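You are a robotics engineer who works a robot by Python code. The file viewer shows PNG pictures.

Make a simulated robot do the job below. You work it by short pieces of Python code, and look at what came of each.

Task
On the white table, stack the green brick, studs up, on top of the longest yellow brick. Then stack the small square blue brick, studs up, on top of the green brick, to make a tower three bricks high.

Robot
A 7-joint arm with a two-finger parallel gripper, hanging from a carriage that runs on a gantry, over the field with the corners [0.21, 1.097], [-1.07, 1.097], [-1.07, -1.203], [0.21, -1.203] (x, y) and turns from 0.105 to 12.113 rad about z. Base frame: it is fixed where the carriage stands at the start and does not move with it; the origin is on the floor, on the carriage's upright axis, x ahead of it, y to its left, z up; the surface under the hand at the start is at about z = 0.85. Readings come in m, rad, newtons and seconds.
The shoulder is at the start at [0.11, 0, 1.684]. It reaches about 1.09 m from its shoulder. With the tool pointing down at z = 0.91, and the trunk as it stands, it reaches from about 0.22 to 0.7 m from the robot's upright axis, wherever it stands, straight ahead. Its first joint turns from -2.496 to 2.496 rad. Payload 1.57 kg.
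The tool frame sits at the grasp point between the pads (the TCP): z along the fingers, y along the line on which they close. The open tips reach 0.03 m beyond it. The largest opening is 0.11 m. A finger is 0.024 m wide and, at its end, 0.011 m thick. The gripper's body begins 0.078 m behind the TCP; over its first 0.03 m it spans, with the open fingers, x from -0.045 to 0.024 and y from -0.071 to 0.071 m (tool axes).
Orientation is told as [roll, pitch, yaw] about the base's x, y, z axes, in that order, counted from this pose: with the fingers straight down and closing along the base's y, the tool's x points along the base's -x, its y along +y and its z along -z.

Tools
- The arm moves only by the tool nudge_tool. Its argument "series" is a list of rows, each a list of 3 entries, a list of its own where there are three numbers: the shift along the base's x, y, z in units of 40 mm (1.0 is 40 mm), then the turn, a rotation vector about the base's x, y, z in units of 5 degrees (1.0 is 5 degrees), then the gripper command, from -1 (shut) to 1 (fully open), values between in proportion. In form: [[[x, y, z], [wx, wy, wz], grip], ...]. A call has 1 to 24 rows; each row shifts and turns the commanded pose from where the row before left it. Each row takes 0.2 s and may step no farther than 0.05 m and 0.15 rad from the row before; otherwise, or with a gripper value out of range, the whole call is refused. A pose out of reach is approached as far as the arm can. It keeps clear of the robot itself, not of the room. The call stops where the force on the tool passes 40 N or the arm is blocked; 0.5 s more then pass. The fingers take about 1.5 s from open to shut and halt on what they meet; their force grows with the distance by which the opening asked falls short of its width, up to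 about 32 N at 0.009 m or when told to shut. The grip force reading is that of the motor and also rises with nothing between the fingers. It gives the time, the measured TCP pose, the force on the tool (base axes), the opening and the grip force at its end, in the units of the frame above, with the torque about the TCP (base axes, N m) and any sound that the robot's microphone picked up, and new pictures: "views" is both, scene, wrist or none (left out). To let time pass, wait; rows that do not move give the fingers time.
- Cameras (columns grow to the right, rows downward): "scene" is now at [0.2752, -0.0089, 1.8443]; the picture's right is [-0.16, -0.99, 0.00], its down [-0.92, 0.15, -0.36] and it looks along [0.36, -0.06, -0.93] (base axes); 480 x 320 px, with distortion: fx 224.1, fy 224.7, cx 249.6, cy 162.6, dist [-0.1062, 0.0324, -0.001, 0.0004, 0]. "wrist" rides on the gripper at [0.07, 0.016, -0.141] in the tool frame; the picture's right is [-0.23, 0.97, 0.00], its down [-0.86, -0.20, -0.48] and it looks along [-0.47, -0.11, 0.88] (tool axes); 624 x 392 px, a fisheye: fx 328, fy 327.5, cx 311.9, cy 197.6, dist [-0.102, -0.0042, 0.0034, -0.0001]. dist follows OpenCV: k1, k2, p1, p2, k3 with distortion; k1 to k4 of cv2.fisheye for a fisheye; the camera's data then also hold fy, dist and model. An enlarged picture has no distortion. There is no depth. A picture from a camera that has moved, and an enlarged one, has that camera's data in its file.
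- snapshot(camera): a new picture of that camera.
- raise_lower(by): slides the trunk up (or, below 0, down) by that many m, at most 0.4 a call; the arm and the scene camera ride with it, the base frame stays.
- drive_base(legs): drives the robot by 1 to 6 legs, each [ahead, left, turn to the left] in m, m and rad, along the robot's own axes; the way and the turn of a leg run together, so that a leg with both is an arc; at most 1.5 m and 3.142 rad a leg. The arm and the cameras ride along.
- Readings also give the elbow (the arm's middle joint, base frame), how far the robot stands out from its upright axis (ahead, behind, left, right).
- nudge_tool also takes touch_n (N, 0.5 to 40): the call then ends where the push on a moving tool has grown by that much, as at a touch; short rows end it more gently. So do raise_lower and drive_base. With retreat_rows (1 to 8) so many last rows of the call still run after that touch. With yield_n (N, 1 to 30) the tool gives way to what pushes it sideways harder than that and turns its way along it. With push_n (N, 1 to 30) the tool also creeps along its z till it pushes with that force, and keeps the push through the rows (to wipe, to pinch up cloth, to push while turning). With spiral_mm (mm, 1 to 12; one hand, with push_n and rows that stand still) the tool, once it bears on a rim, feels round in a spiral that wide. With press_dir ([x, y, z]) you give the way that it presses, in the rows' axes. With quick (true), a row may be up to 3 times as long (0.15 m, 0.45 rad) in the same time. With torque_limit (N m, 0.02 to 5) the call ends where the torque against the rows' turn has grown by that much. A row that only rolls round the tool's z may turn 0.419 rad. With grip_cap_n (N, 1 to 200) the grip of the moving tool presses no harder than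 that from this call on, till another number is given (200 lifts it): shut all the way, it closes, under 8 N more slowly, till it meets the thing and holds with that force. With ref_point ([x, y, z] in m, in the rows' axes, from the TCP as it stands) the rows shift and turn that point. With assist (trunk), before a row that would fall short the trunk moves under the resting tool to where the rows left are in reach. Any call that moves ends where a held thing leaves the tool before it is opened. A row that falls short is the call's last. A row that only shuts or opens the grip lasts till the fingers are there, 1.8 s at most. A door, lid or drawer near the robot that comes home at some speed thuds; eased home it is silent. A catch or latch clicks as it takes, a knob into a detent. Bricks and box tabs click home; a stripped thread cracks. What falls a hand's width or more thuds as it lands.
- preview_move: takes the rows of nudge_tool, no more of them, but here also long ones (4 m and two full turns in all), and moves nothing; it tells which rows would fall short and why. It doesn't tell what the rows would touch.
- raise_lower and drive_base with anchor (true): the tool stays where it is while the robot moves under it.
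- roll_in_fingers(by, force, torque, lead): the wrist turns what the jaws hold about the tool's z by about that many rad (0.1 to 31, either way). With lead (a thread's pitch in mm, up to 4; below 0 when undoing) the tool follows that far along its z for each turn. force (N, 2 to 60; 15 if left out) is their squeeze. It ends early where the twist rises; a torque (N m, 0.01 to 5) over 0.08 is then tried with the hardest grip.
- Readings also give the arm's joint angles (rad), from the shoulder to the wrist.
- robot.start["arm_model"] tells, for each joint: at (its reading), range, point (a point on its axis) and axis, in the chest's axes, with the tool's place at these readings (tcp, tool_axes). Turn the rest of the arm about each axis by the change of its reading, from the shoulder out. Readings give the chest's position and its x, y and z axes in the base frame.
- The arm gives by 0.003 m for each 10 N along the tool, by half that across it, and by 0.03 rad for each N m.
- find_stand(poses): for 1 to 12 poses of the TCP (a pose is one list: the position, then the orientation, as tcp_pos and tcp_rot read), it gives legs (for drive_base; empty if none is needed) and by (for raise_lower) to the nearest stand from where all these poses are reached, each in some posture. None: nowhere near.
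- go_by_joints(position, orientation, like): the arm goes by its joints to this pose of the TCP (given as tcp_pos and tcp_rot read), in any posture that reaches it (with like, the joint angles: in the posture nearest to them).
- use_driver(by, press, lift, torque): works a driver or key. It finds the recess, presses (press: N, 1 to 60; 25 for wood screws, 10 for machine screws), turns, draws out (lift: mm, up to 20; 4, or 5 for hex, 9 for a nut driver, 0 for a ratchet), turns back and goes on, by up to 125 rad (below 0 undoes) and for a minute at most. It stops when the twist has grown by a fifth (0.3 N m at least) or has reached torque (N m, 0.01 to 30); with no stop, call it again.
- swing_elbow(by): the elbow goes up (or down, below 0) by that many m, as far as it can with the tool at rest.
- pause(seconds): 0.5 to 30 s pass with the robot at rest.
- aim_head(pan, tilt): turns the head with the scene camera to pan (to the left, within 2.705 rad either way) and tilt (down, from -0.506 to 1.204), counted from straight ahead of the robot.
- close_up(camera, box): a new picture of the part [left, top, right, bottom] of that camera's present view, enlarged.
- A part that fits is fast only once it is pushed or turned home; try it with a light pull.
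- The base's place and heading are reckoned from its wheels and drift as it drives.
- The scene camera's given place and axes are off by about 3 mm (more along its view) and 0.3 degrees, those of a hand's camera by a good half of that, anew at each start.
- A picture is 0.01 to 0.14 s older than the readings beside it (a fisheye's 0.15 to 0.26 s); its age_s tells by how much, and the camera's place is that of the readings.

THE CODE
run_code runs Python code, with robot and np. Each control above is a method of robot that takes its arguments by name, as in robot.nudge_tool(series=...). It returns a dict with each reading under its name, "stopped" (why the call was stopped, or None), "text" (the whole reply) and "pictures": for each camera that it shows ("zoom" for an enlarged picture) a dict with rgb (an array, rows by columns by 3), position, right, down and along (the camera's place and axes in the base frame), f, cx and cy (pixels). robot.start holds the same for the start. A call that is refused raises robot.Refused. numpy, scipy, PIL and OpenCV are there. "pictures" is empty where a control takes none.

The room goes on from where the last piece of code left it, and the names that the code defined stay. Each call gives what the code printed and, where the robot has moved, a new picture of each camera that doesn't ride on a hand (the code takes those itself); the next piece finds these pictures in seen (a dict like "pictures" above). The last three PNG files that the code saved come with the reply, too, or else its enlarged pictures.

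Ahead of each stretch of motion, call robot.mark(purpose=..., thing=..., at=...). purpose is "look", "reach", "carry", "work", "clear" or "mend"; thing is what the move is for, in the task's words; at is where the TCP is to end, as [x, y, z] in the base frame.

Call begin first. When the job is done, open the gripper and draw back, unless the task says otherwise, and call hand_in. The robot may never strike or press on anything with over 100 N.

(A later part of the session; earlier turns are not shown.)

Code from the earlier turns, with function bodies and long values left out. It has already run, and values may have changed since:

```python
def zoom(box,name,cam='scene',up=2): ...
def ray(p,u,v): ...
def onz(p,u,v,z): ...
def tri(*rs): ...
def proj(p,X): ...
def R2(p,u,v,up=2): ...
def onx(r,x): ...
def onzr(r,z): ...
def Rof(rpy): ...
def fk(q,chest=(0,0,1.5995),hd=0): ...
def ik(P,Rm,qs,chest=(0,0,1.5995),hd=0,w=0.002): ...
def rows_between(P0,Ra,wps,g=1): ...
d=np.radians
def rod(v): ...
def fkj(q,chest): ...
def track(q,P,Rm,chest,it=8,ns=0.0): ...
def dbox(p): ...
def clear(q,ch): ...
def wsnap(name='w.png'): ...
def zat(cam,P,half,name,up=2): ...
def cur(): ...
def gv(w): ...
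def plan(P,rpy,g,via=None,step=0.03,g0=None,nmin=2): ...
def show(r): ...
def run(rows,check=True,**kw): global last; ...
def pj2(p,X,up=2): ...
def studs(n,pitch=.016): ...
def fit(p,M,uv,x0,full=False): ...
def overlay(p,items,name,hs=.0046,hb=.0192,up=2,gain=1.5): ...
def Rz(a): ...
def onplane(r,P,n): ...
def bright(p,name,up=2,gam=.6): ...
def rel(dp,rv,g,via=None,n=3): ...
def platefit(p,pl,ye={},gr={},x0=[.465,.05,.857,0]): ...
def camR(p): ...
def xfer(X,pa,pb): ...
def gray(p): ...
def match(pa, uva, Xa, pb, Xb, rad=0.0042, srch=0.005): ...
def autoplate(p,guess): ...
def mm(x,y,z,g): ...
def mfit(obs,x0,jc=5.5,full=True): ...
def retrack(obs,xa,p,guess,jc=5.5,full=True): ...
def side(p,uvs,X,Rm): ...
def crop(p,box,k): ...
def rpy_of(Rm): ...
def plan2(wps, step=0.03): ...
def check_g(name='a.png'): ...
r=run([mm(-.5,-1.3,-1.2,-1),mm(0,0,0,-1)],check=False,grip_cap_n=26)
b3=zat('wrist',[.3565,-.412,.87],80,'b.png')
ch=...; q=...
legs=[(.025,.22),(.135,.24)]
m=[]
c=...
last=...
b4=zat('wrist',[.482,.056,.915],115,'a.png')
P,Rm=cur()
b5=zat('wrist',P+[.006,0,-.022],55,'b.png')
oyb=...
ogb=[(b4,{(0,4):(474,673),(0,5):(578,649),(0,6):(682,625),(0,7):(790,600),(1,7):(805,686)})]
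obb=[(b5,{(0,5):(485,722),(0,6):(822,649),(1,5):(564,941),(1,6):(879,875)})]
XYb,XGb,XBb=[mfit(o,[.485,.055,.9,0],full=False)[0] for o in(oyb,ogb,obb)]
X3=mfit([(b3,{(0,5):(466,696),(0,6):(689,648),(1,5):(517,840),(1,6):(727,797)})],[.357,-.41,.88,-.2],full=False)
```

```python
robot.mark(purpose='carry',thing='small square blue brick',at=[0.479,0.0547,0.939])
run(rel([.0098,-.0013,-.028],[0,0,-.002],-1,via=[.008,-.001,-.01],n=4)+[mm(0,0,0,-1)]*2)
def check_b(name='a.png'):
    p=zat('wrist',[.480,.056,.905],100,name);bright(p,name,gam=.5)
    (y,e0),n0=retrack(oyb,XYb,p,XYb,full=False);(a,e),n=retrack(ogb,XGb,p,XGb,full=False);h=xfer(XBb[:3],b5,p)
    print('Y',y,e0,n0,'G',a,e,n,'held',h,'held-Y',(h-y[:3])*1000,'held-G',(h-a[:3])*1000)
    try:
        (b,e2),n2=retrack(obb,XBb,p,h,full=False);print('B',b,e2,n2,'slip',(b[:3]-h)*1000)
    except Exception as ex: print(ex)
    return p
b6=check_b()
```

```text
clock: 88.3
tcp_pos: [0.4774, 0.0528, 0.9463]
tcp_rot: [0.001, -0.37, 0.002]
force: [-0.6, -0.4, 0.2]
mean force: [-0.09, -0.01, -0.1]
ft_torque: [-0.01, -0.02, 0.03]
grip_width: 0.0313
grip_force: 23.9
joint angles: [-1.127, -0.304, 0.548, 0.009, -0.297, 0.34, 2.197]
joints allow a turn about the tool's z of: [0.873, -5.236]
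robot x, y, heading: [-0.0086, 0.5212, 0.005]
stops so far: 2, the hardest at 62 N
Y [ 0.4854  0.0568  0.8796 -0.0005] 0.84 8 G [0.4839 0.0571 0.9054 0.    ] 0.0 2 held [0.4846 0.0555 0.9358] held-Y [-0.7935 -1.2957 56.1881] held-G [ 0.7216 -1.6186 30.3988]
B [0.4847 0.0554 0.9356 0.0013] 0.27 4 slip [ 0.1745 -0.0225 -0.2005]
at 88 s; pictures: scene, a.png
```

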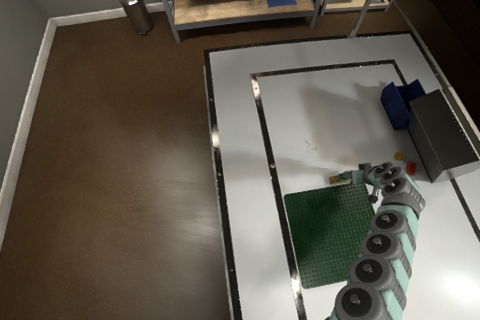

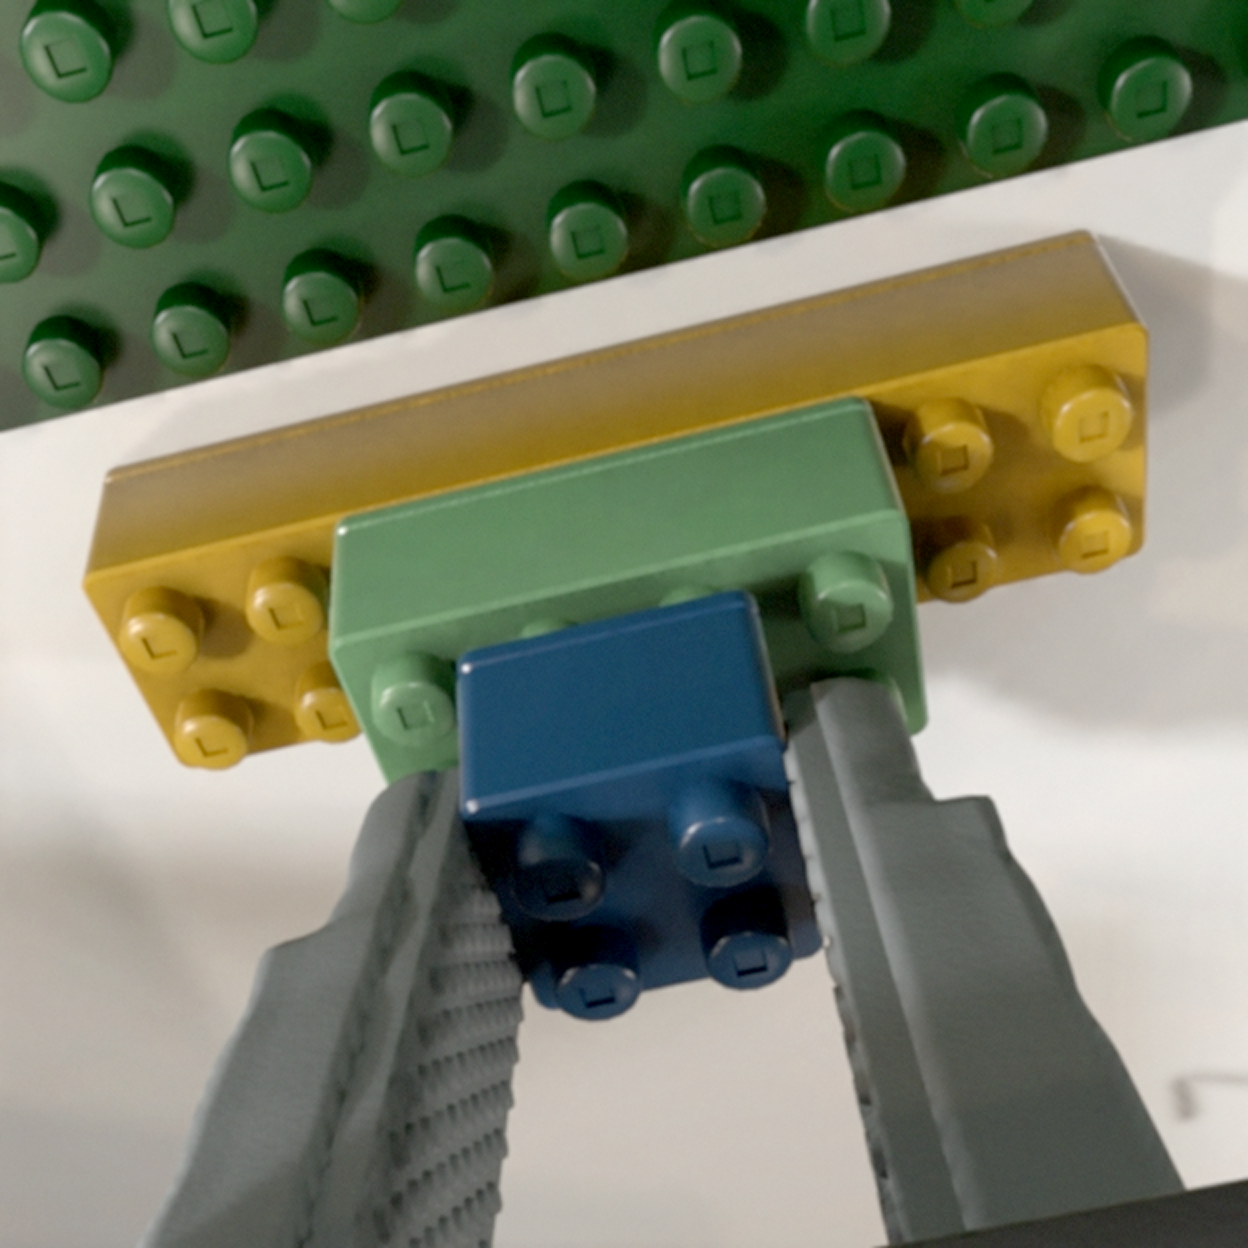

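```python
robot.mark(purpose='work',thing='small square blue brick on the green brick',at=[0.478,0.0542,0.9385])
last=robot.nudge_tool(series=[mm(.4,1.4,-1.5,-1)]+[mm(0,0,-1.2,-1)]*8+[mm(0,0,0,-1)]*3);print(last['text'])
b7=check_b()
```

```text
clock: 90.7
tcp_pos: [0.4777, 0.0544, 0.9387]
tcp_rot: [0.0, -0.365, 0.003]
force: [-1.9, 0.9, 4.8]
mean force: [-1.65, 0.14, 6.34]
ft_torque: [0.05, 0.07, -0.02]
grip_width: 0.0313
grip_force: 23.9
joint angles: [-1.154, -0.298, 0.532, 0.005, -0.298, 0.339, 2.187]
elbow: [0.2422, 0.1892, 1.2897]
joints allow a turn about the tool's z of: [0.873, -5.061]
trunk travel left (down, up): [-0.498, 0.097]
robot x, y, heading: [-0.0086, 0.5212, 0.005]
stands out: [0.508, 0.14, 0.1, 0.535]
chest position: [-0.0069, 0.5223, 1.5598]
chest axes: [[1.0, -0.0004, 0.0001], [0.0004, 1.0, -0.0003], [-0.0001, 0.0003, 1.0]]
head pan, tilt: [-0.159, 1.201]
stops so far: 2, the hardest at 62 N
Y [0.4862 0.0558 0.8795 0.0016] 0.85 8 G [ 0.485   0.0562  0.9049 -0.    ] 0.0 2 held [0.4864 0.056  0.9279] held-Y [ 0.1653  0.147  48.4303] held-G [ 1.4242 -0.2251 22.9998]
B [0.4868 0.0559 0.9275 0.0027] 0.44 4 slip [ 0.4278 -0.0462 -0.4067]
at 91 s; pictures: scene, a.png
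```

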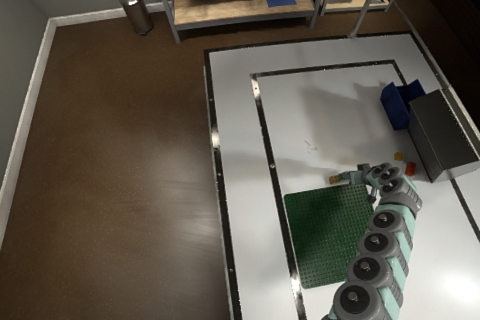

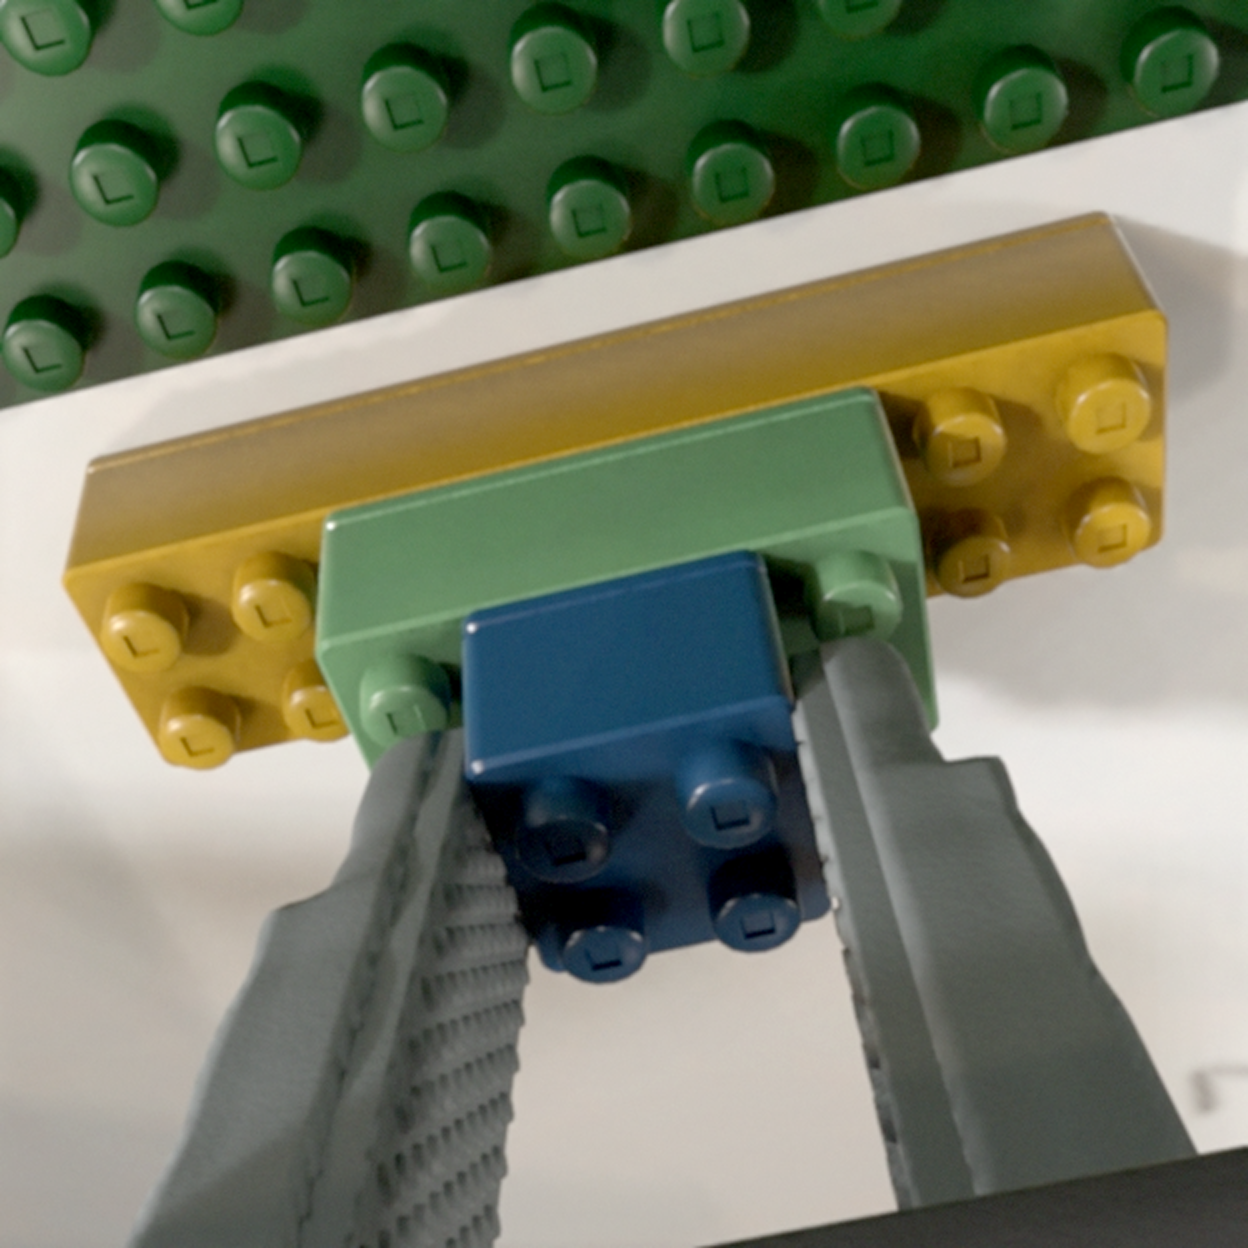

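```python
last=robot.nudge_tool(series=[mm(-.15,0,-1.3,-1)]*4+[mm(0,0,0,-1)]*3);print(last['text'])
b8=check_b('b.png')
if not last['stopped']:
    robot.mark(purpose='work',thing='small square blue brick (light pull to check the fit)',at=[0.478,0.0544,0.944])
    last=robot.nudge_tool(series=[mm(.15,0,2.3,-1)]*4+[mm(0,0,2.3,-1)]*2+[mm(0,0,0,-1)]*3);show(last)
    b9=check_b()
    b10=zat('wrist',[.470,.075,.895],40,'c.png');bright(b10,'c.png',gam=.5)
```

```text
clock: 92.2
tcp_pos: [0.4778, 0.0541, 0.9385]
tcp_rot: [0.002, -0.372, 0.004]
force: [-3.7, 5.1, 20.4]
mean force: [-3.92, 3.82, 20.39]
ft_torque: [0.14, -0.01, 0.05]
grip_width: 0.0313
grip_force: 24.3
joint angles: [-1.154, -0.298, 0.531, 0.003, -0.293, 0.339, 2.178]
elbow: [0.2392, 0.1903, 1.2883]
joints allow a turn about the tool's z of: [0.873, -5.061]
trunk travel left (down, up): [-0.498, 0.097]
robot x, y, heading: [-0.0086, 0.5212, 0.005]
stands out: [0.508, 0.14, 0.1, 0.536]
chest position: [-0.0067, 0.5222, 1.5598]
chest axes: [[1.0, -0.0004, 0.0005], [0.0004, 1.0, -0.0005], [-0.0005, 0.0005, 1.0]]
head pan, tilt: [-0.159, 1.201]
stops so far: 2, the hardest at 62 N
Y [0.4852 0.0559 0.8783 0.0039] 0.73 8 G [0.4837 0.0563 0.904  0.    ] 0.0 2 held [0.4854 0.0558 0.9265] held-Y [ 0.1813 -0.0628 48.1725] held-G [ 1.6673 -0.4442 22.4564]
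B [0.485  0.0559 0.9271 0.0074] 0.52 4 slip [-0.4223  0.0687  0.587 ]
clock: 94.1
tcp_pos: [0.4789, 0.0535, 0.9451]
tcp_rot: [0.0, -0.368, 0.001]
force: [-0.1, -0.2, 0.2]
mean force: [0.02, 0.46, -0.45]
ft_torque: [0.01, -0.01, -0.01]
grip_width: 0.0313
grip_force: 24.1
joint angles: [-1.131, -0.302, 0.546, 0.007, -0.304, 0.34, 2.197]
joints allow a turn about the tool's z of: [0.873, -5.236]
robot x, y, heading: [-0.0086, 0.5212, 0.005]
stops so far: 2, the hardest at 62 N
Y [ 0.4844  0.055   0.8861 -0.002 ] 1.06 8 G [ 0.4828  0.0554  0.9119 -0.003 ] 0.0 2 held [0.4848 0.055  0.9344] held-Y [ 0.4132 -0.0392 48.3853] held-G [ 1.9841 -0.4003 22.5359]
B [0.4848 0.055  0.9345 0.0025] 0.55 4 slip [ 0.0071 -0.0298  0.0734]
at 94 s; pictures: scene, b.png, a.png, c.png
```

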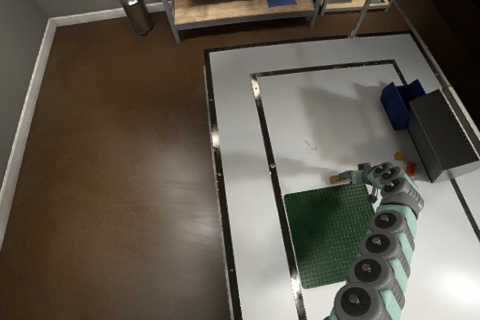

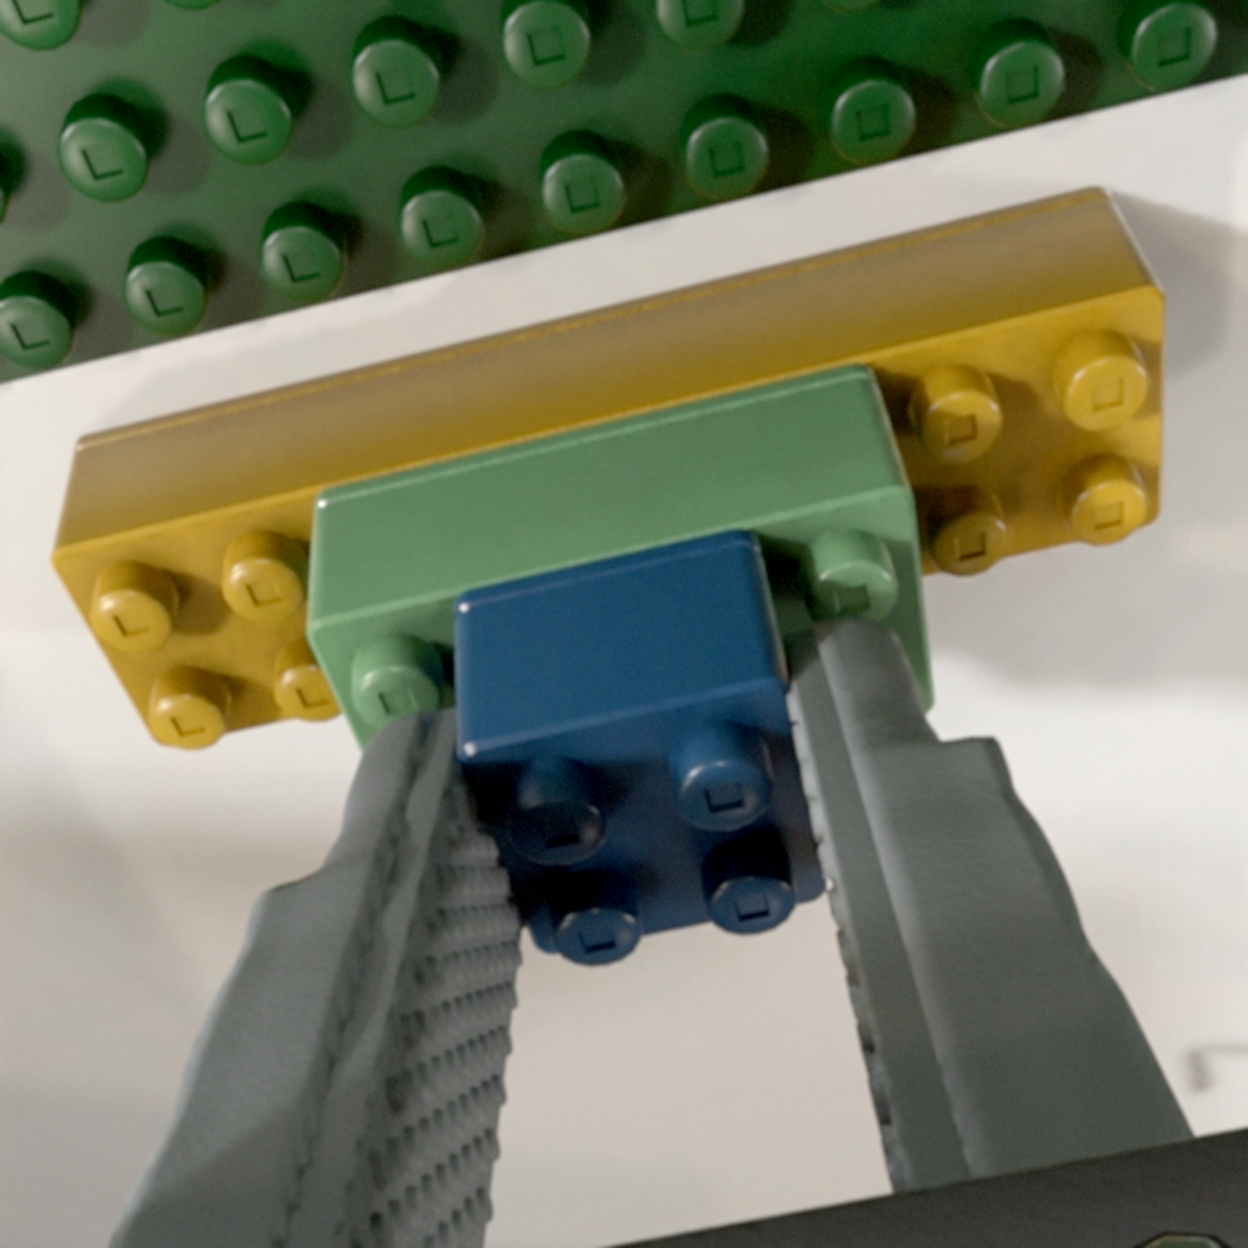

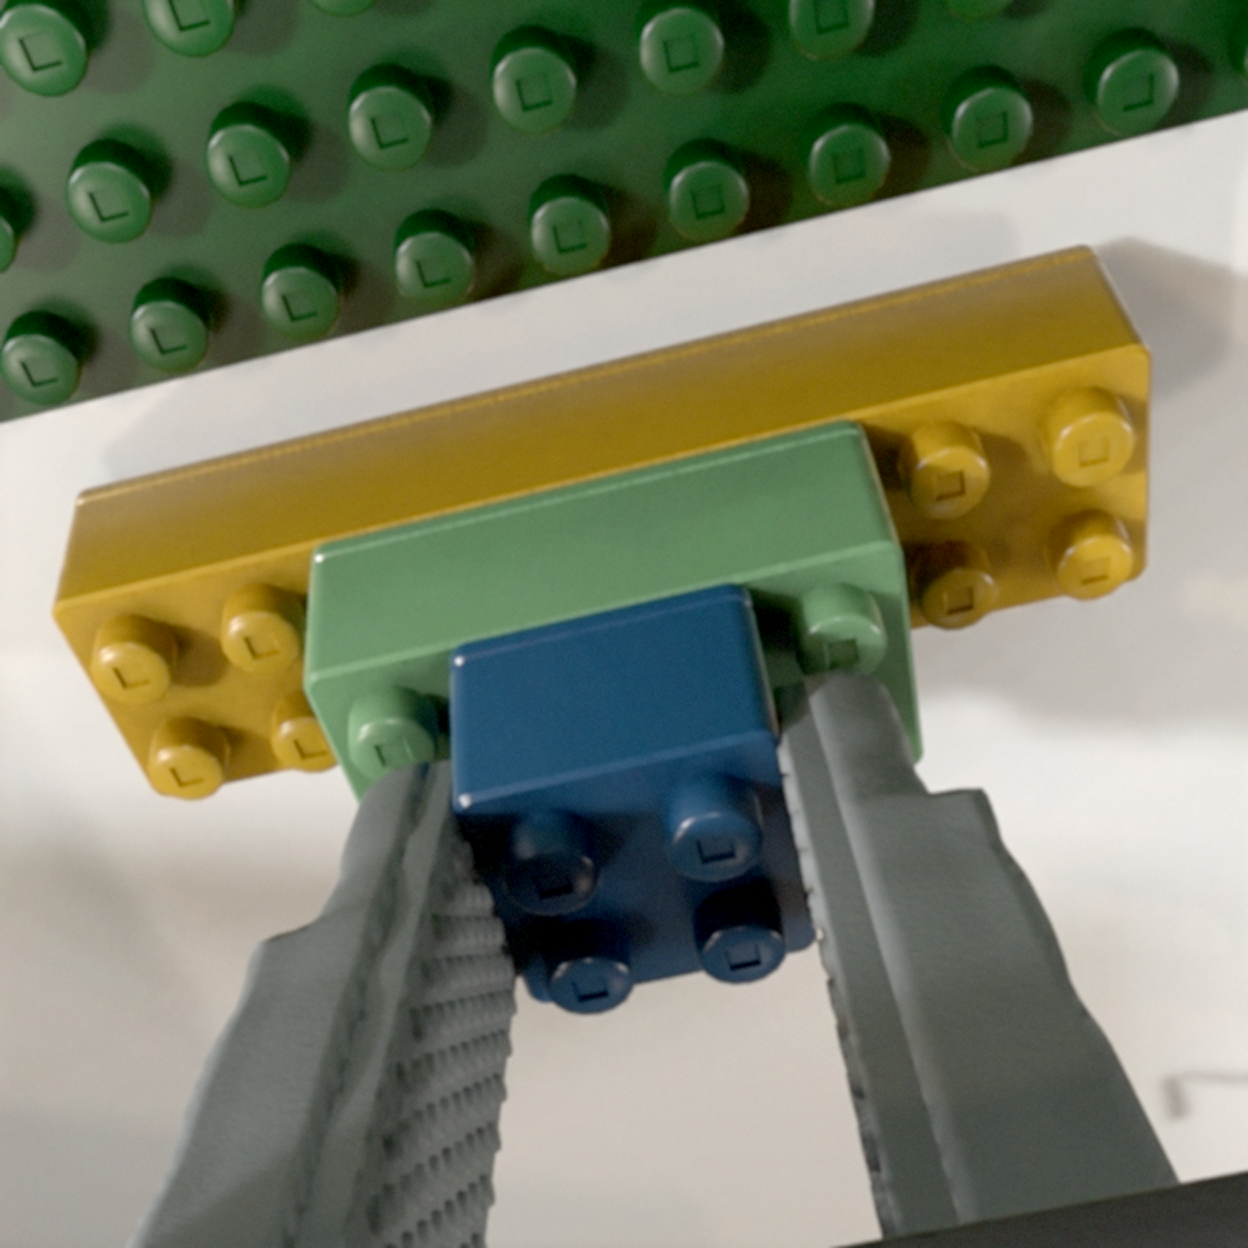

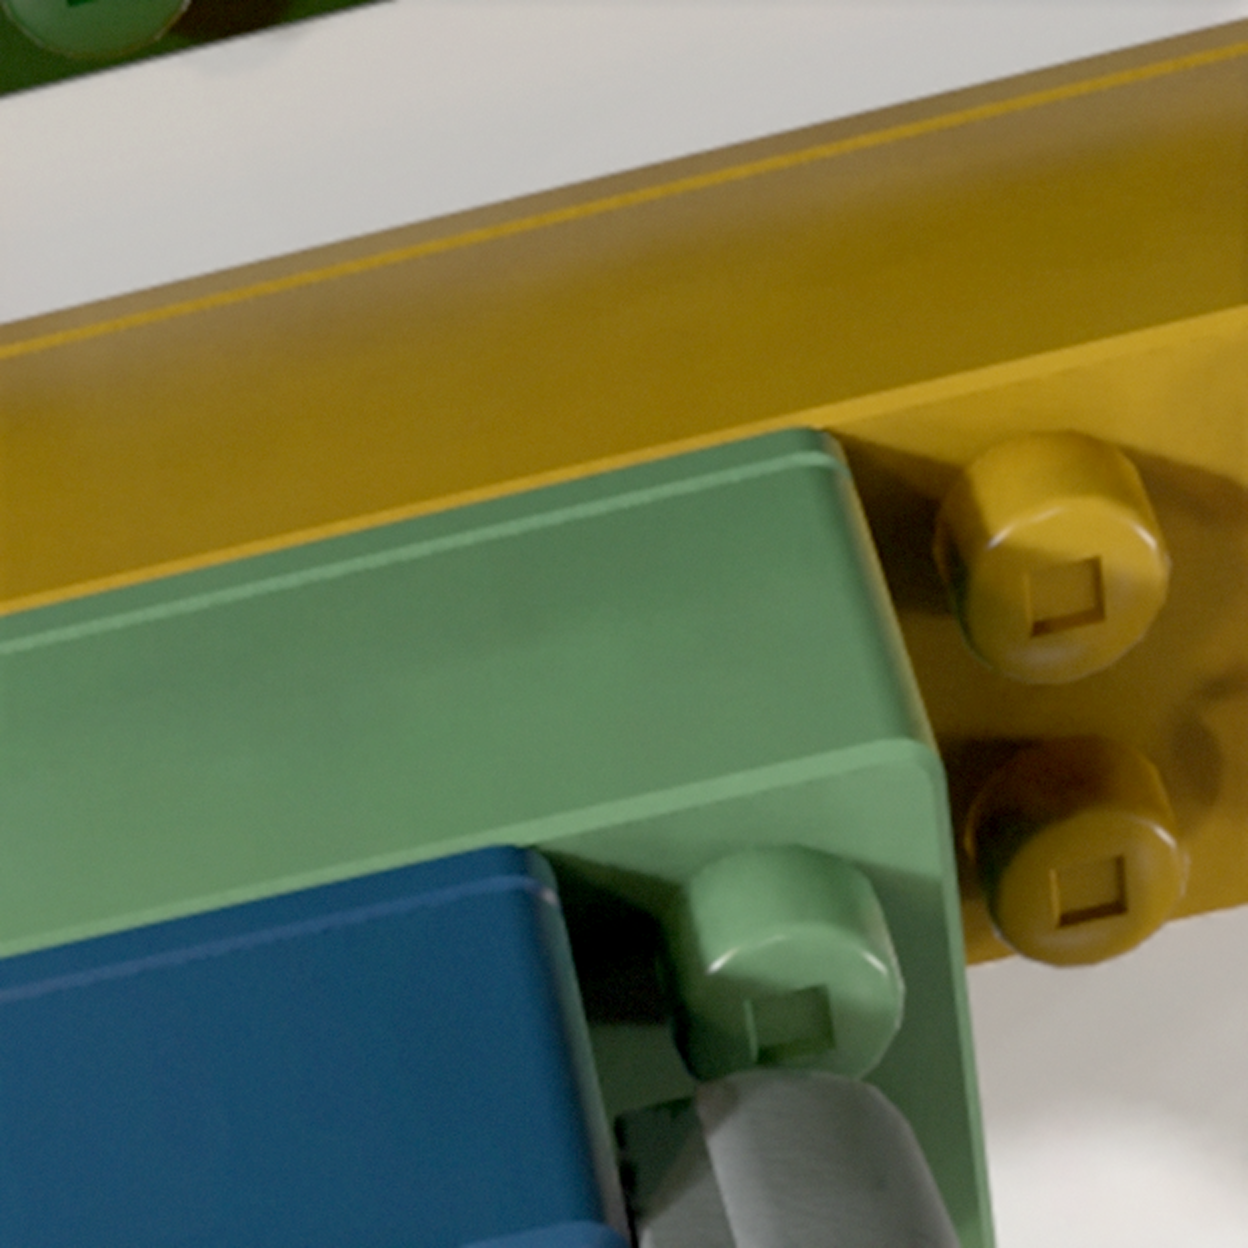

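```python
robot.mark(purpose='carry',thing='tower of three bricks',at=[0.479,0.054,0.9385])
r=run([mm(0,0,-1.8,-1)]*5,check=False,touch_n=3)
if r['stopped']:
    P,Rm=cur();Pe=P+[-.035,-.01,.095]
    robot.mark(purpose='clear',thing='tower of three bricks',at=Pe.tolist())
    run([mm(0,0,0,gv(.06))],check=False)
    rows=plan(Pe,last['tcp_rot'],1,g0=gv(.06),via=P-.05*Rm[:,2])
    run(rows+[mm(0,0,0,1)])
w=wsnap()
e1=zat('wrist',[.484,.055,.895],80,'a.png');bright(e1,'a.png',gam=.55)
e2=zat('scene',[.484,.055,.895],25,'b.png');bright(e2,'b.png')
```

```text
clock: 95.7
tcp_pos: [0.4784, 0.055, 0.9408]
tcp_rot: [0.0, -0.368, 0.002]
force: [-0.5, 0.2, -0.8]
ft_torque: [-0.02, 0.01, 0.0]
grip_width: 0.0313
grip_force: 24.2
joint angles: [-1.147, -0.297, 0.534, 0.003, -0.304, 0.339, 2.187]
joints allow a turn about the tool's z of: [0.873, -5.236]
robot x, y, heading: [-0.0086, 0.5212, 0.005]
stops so far: 2, the hardest at 62 N
stopped in row 5: the force on the tool changed by as much as was asked; the commanded pose now lies on the row's line, as far along as the tool got
clock: 96.7
tcp_pos: [0.4779, 0.0535, 0.9401]
tcp_rot: [0.0, -0.368, 0.002]
force: [-0.1, 0.8, -0.2]
mean force: [-0.05, -0.03, 0.0]
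ft_torque: [-0.02, 0.02, 0.0]
grip_width: 0.0599
grip_force: 0.0
joint angles: [-1.152, -0.297, 0.532, 0.002, -0.302, 0.34, 2.182]
joints allow a turn about the tool's z of: [0.873, -5.236]
robot x, y, heading: [-0.0086, 0.5212, 0.005]
stops so far: 2, the hardest at 62 N
would fall short: row 4, 5 (row 4: joint 2, 3 at its end (1 is at the shoulder); short by 0.021 m and 0.0 rad; another posture of the arm reaches the last pose; with assist the robot looks for a place from which the rows are in reach)
at 97 s; pictures: scene, w.png, a.png, b.png
```

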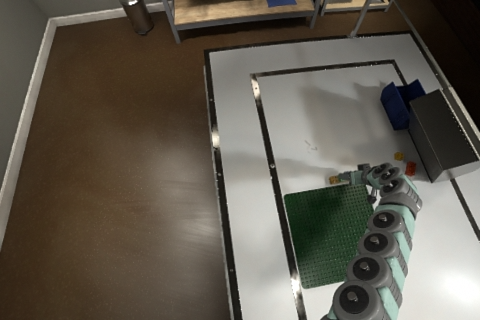

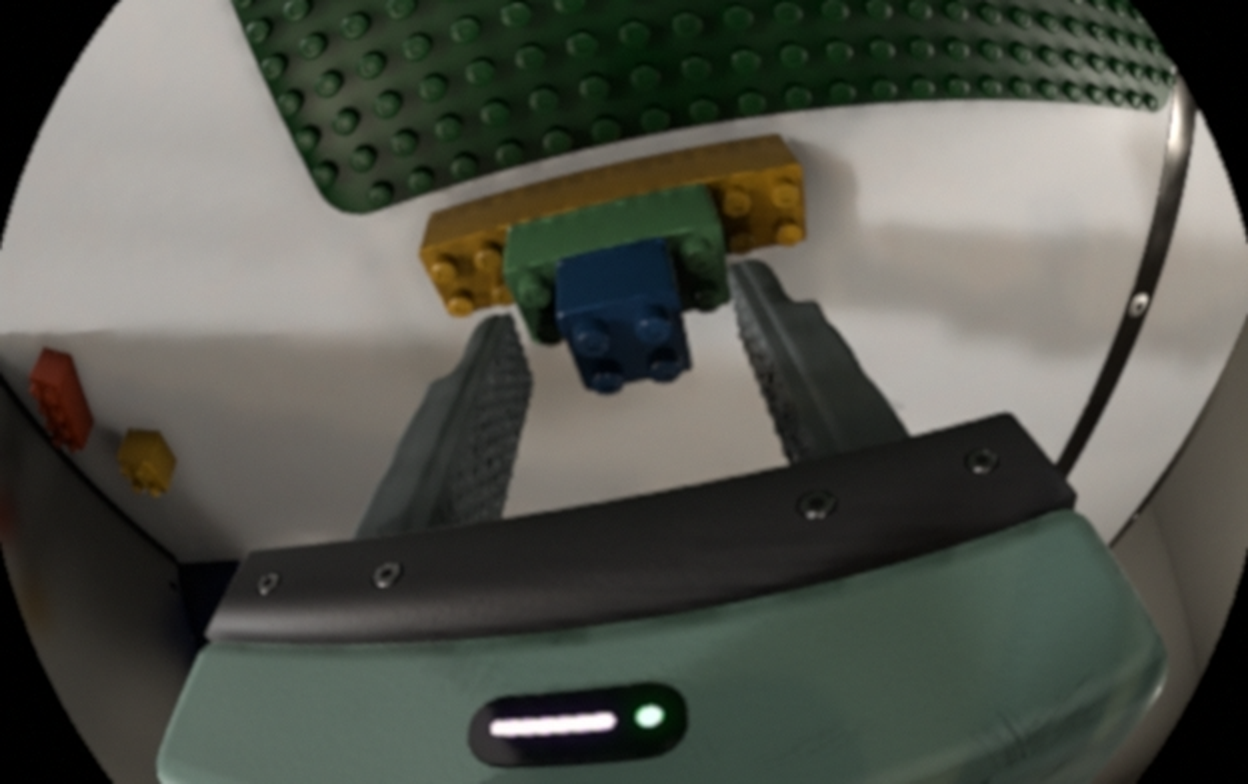

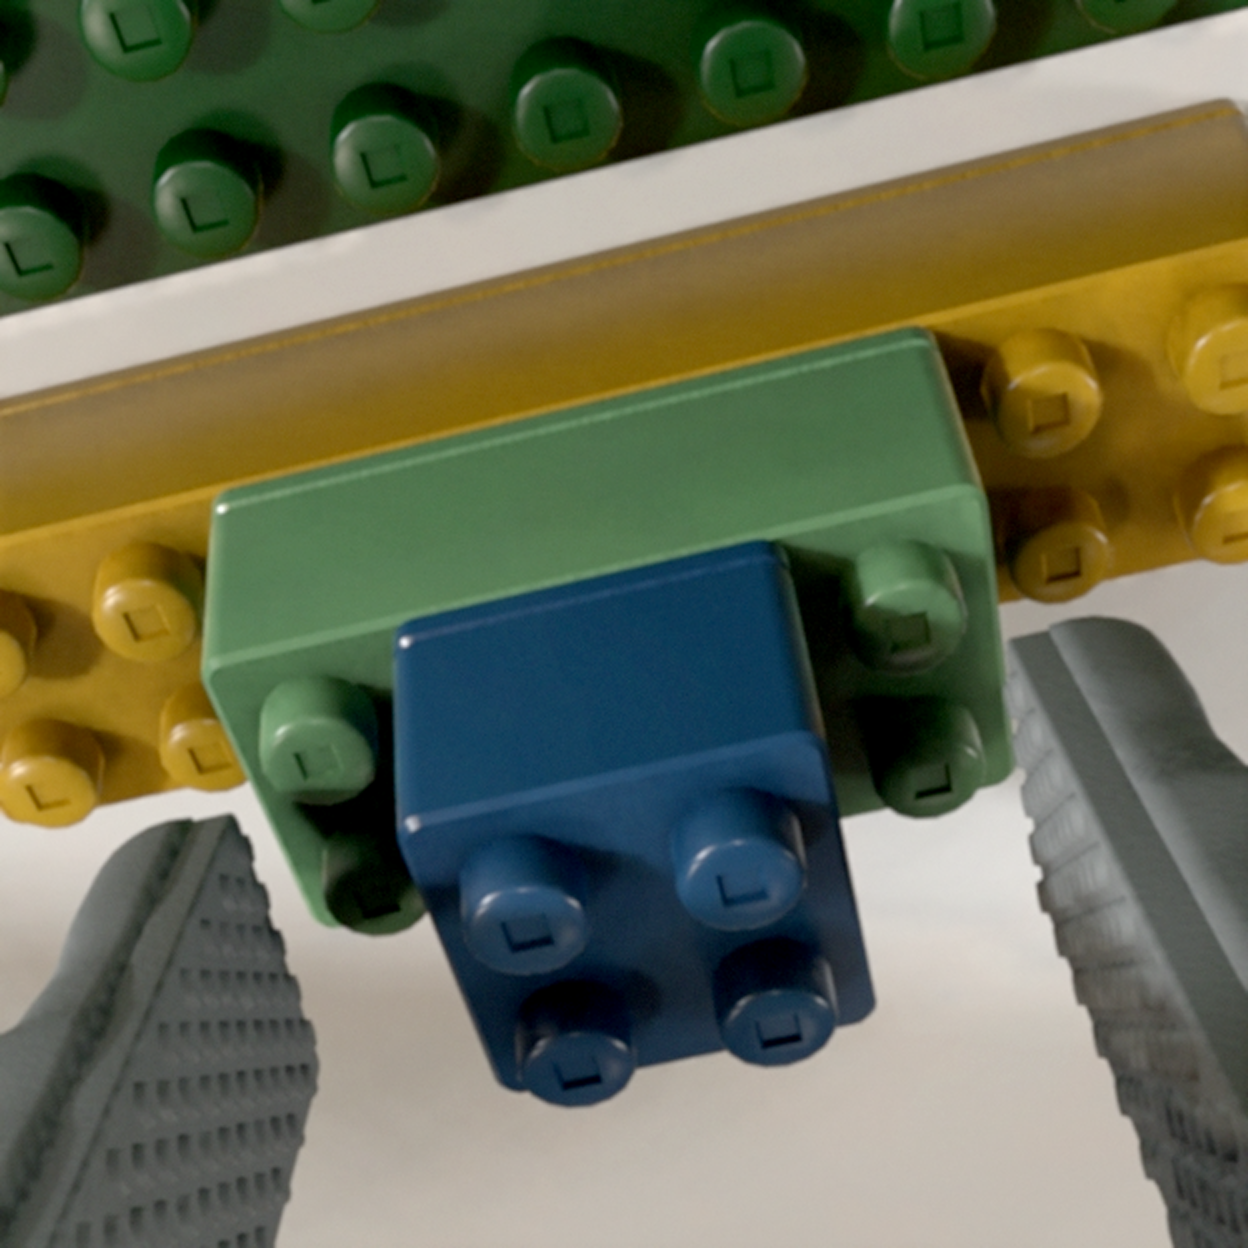

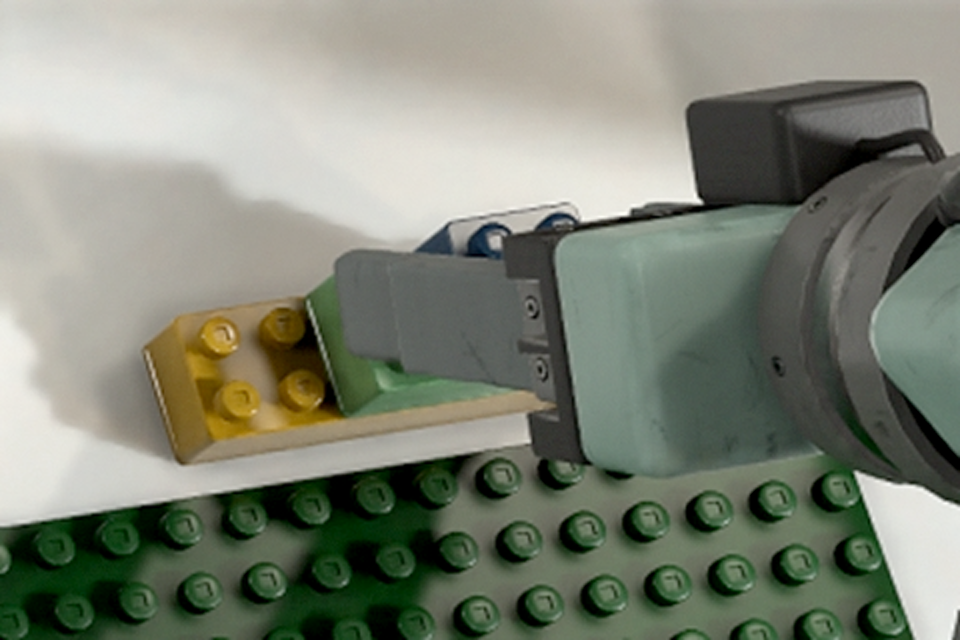

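```python
P,Rm=cur()
robot.mark(purpose='clear',thing='tower of three bricks',at=(P+[-.008,0,.12]).tolist())
run(plan(P+[-.008,0,.033],last['tcp_rot'],1,nmin=3))
last=robot.raise_lower(by=0.088);show(last)
w=wsnap()
e1=zat('wrist',[.484,.055,.895],70,'a.png');bright(e1,'a.png',gam=.6)
e2=zat('scene',[.47,-.1,.895],60,'b.png')
```

```text
clock: 97.9
tcp_pos: [0.4702, 0.0536, 0.9723]
tcp_rot: [0.007, -0.366, -0.002]
force: [-0.2, 0.1, 0.5]
ft_torque: [-0.02, -0.01, -0.03]
grip_width: 0.1099
grip_force: 0.0
joint angles: [-1.016, -0.314, 0.609, 0.026, -0.309, 0.347, 2.236]
joints allow a turn about the tool's z of: [1.047, -5.236]
robot x, y, heading: [-0.0086, 0.5212, 0.005]
stops so far: 2, the hardest at 62 N
clock: 99.5
tcp_pos: [0.4709, 0.055, 1.0594]
tcp_rot: [0.002, -0.369, -0.001]
force: [-0.6, 0.5, -0.1]
ft_torque: [-0.01, 0.02, -0.01]
grip_width: 0.1099
grip_force: 0.0
joint angles: [-1.014, -0.316, 0.611, 0.028, -0.307, 0.344, 2.239]
robot x, y, heading: [-0.0086, 0.5212, 0.005]
stops so far: 2, the hardest at 62 N
at 100 s; pictures: scene, w.png, a.png, b.png
```

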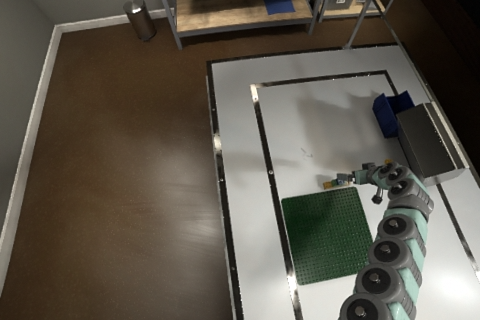

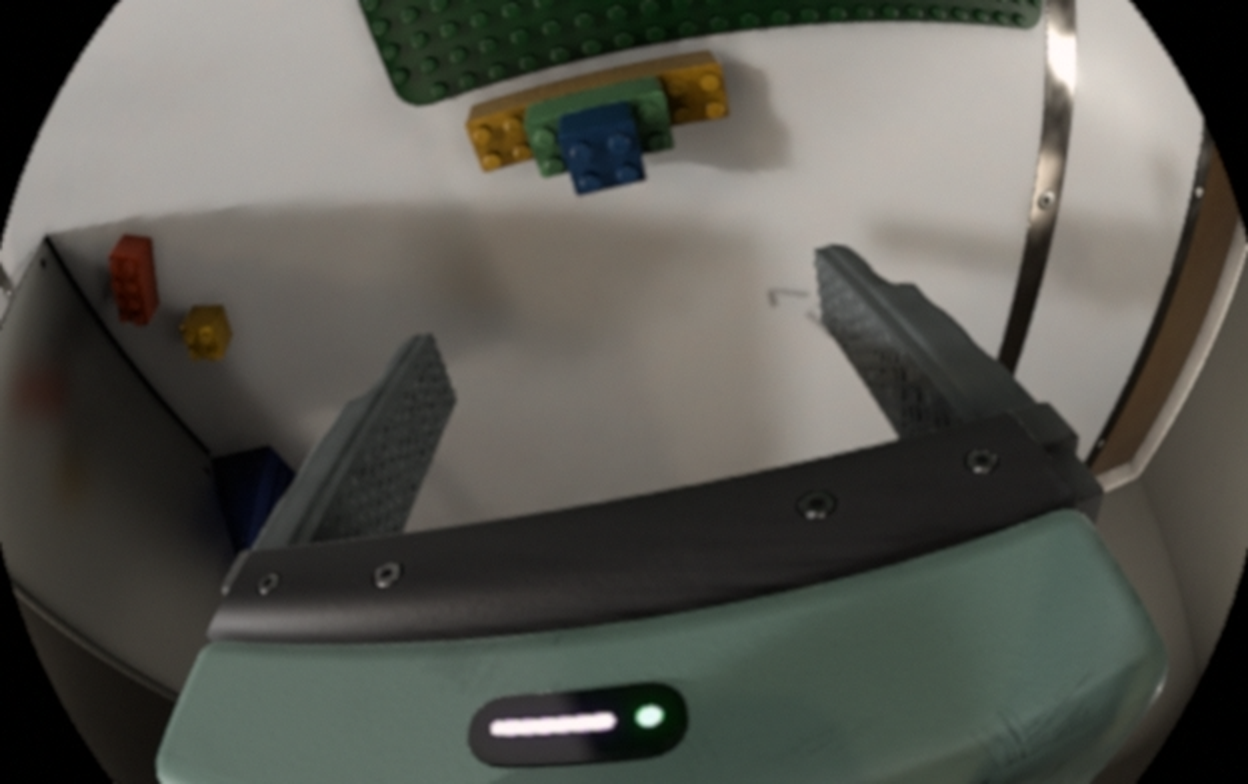

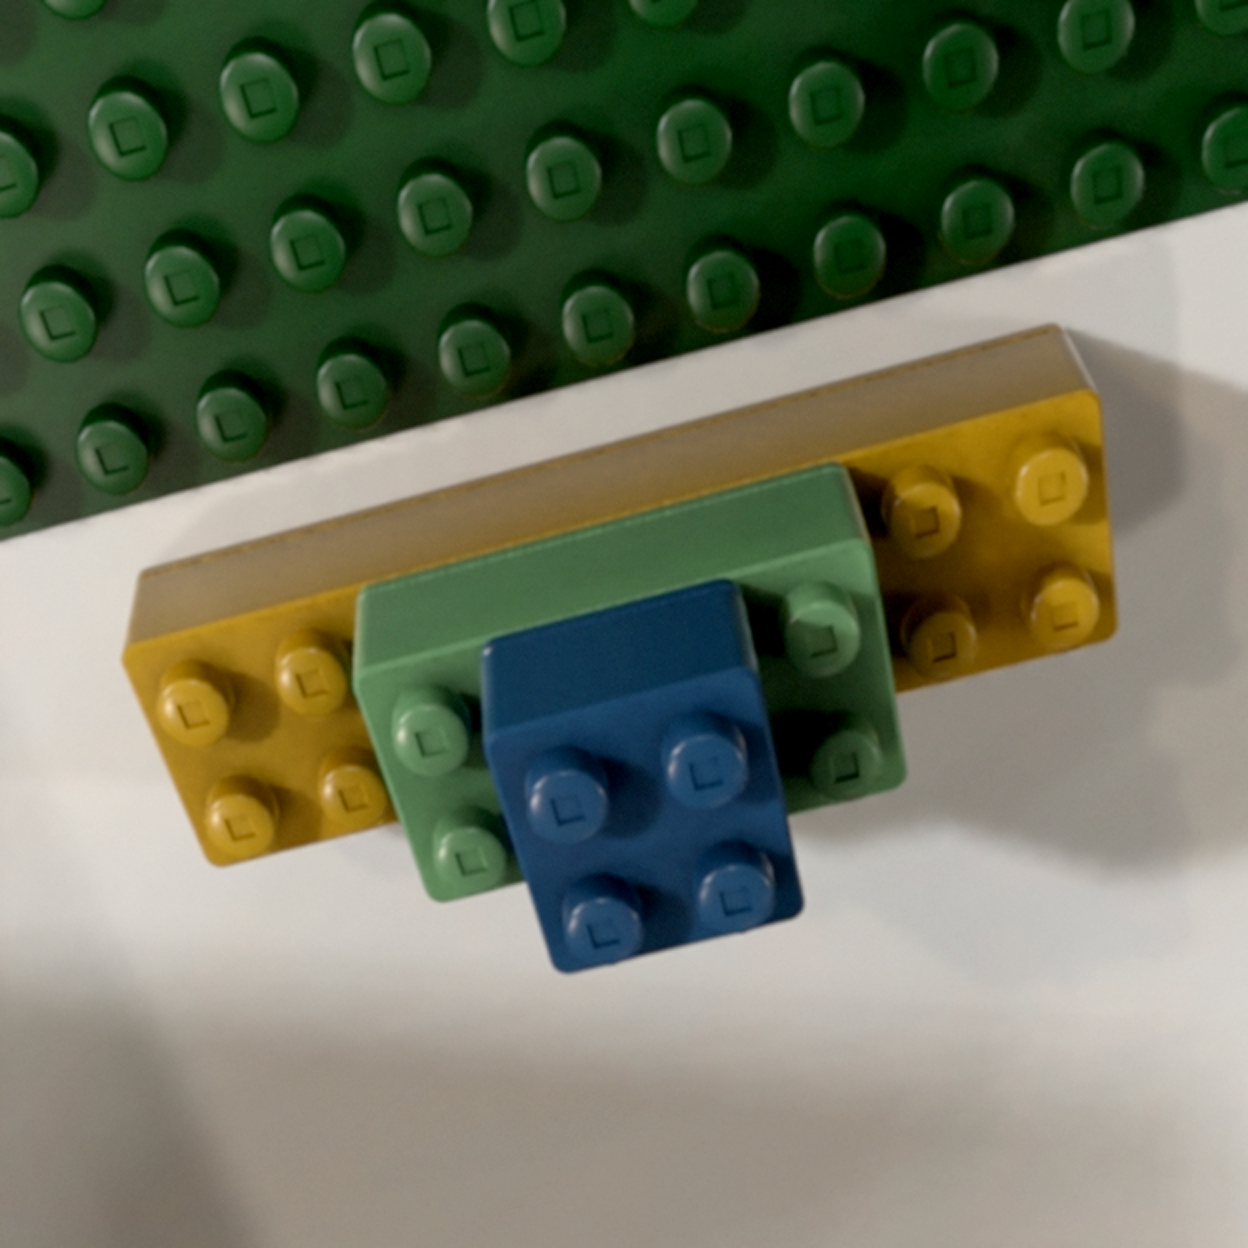

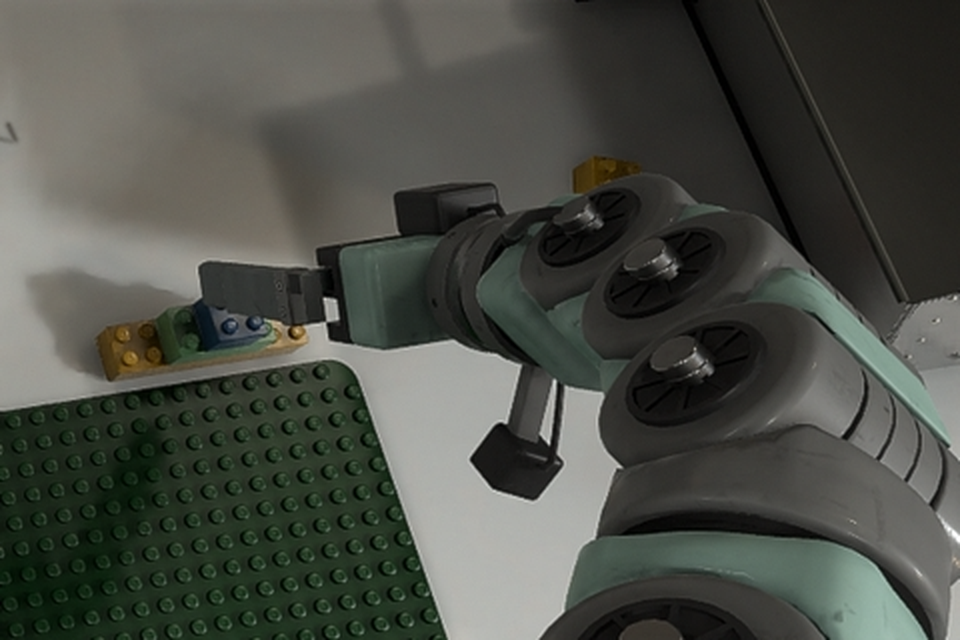

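Request:
hand_in()

```text
Handed in.
```

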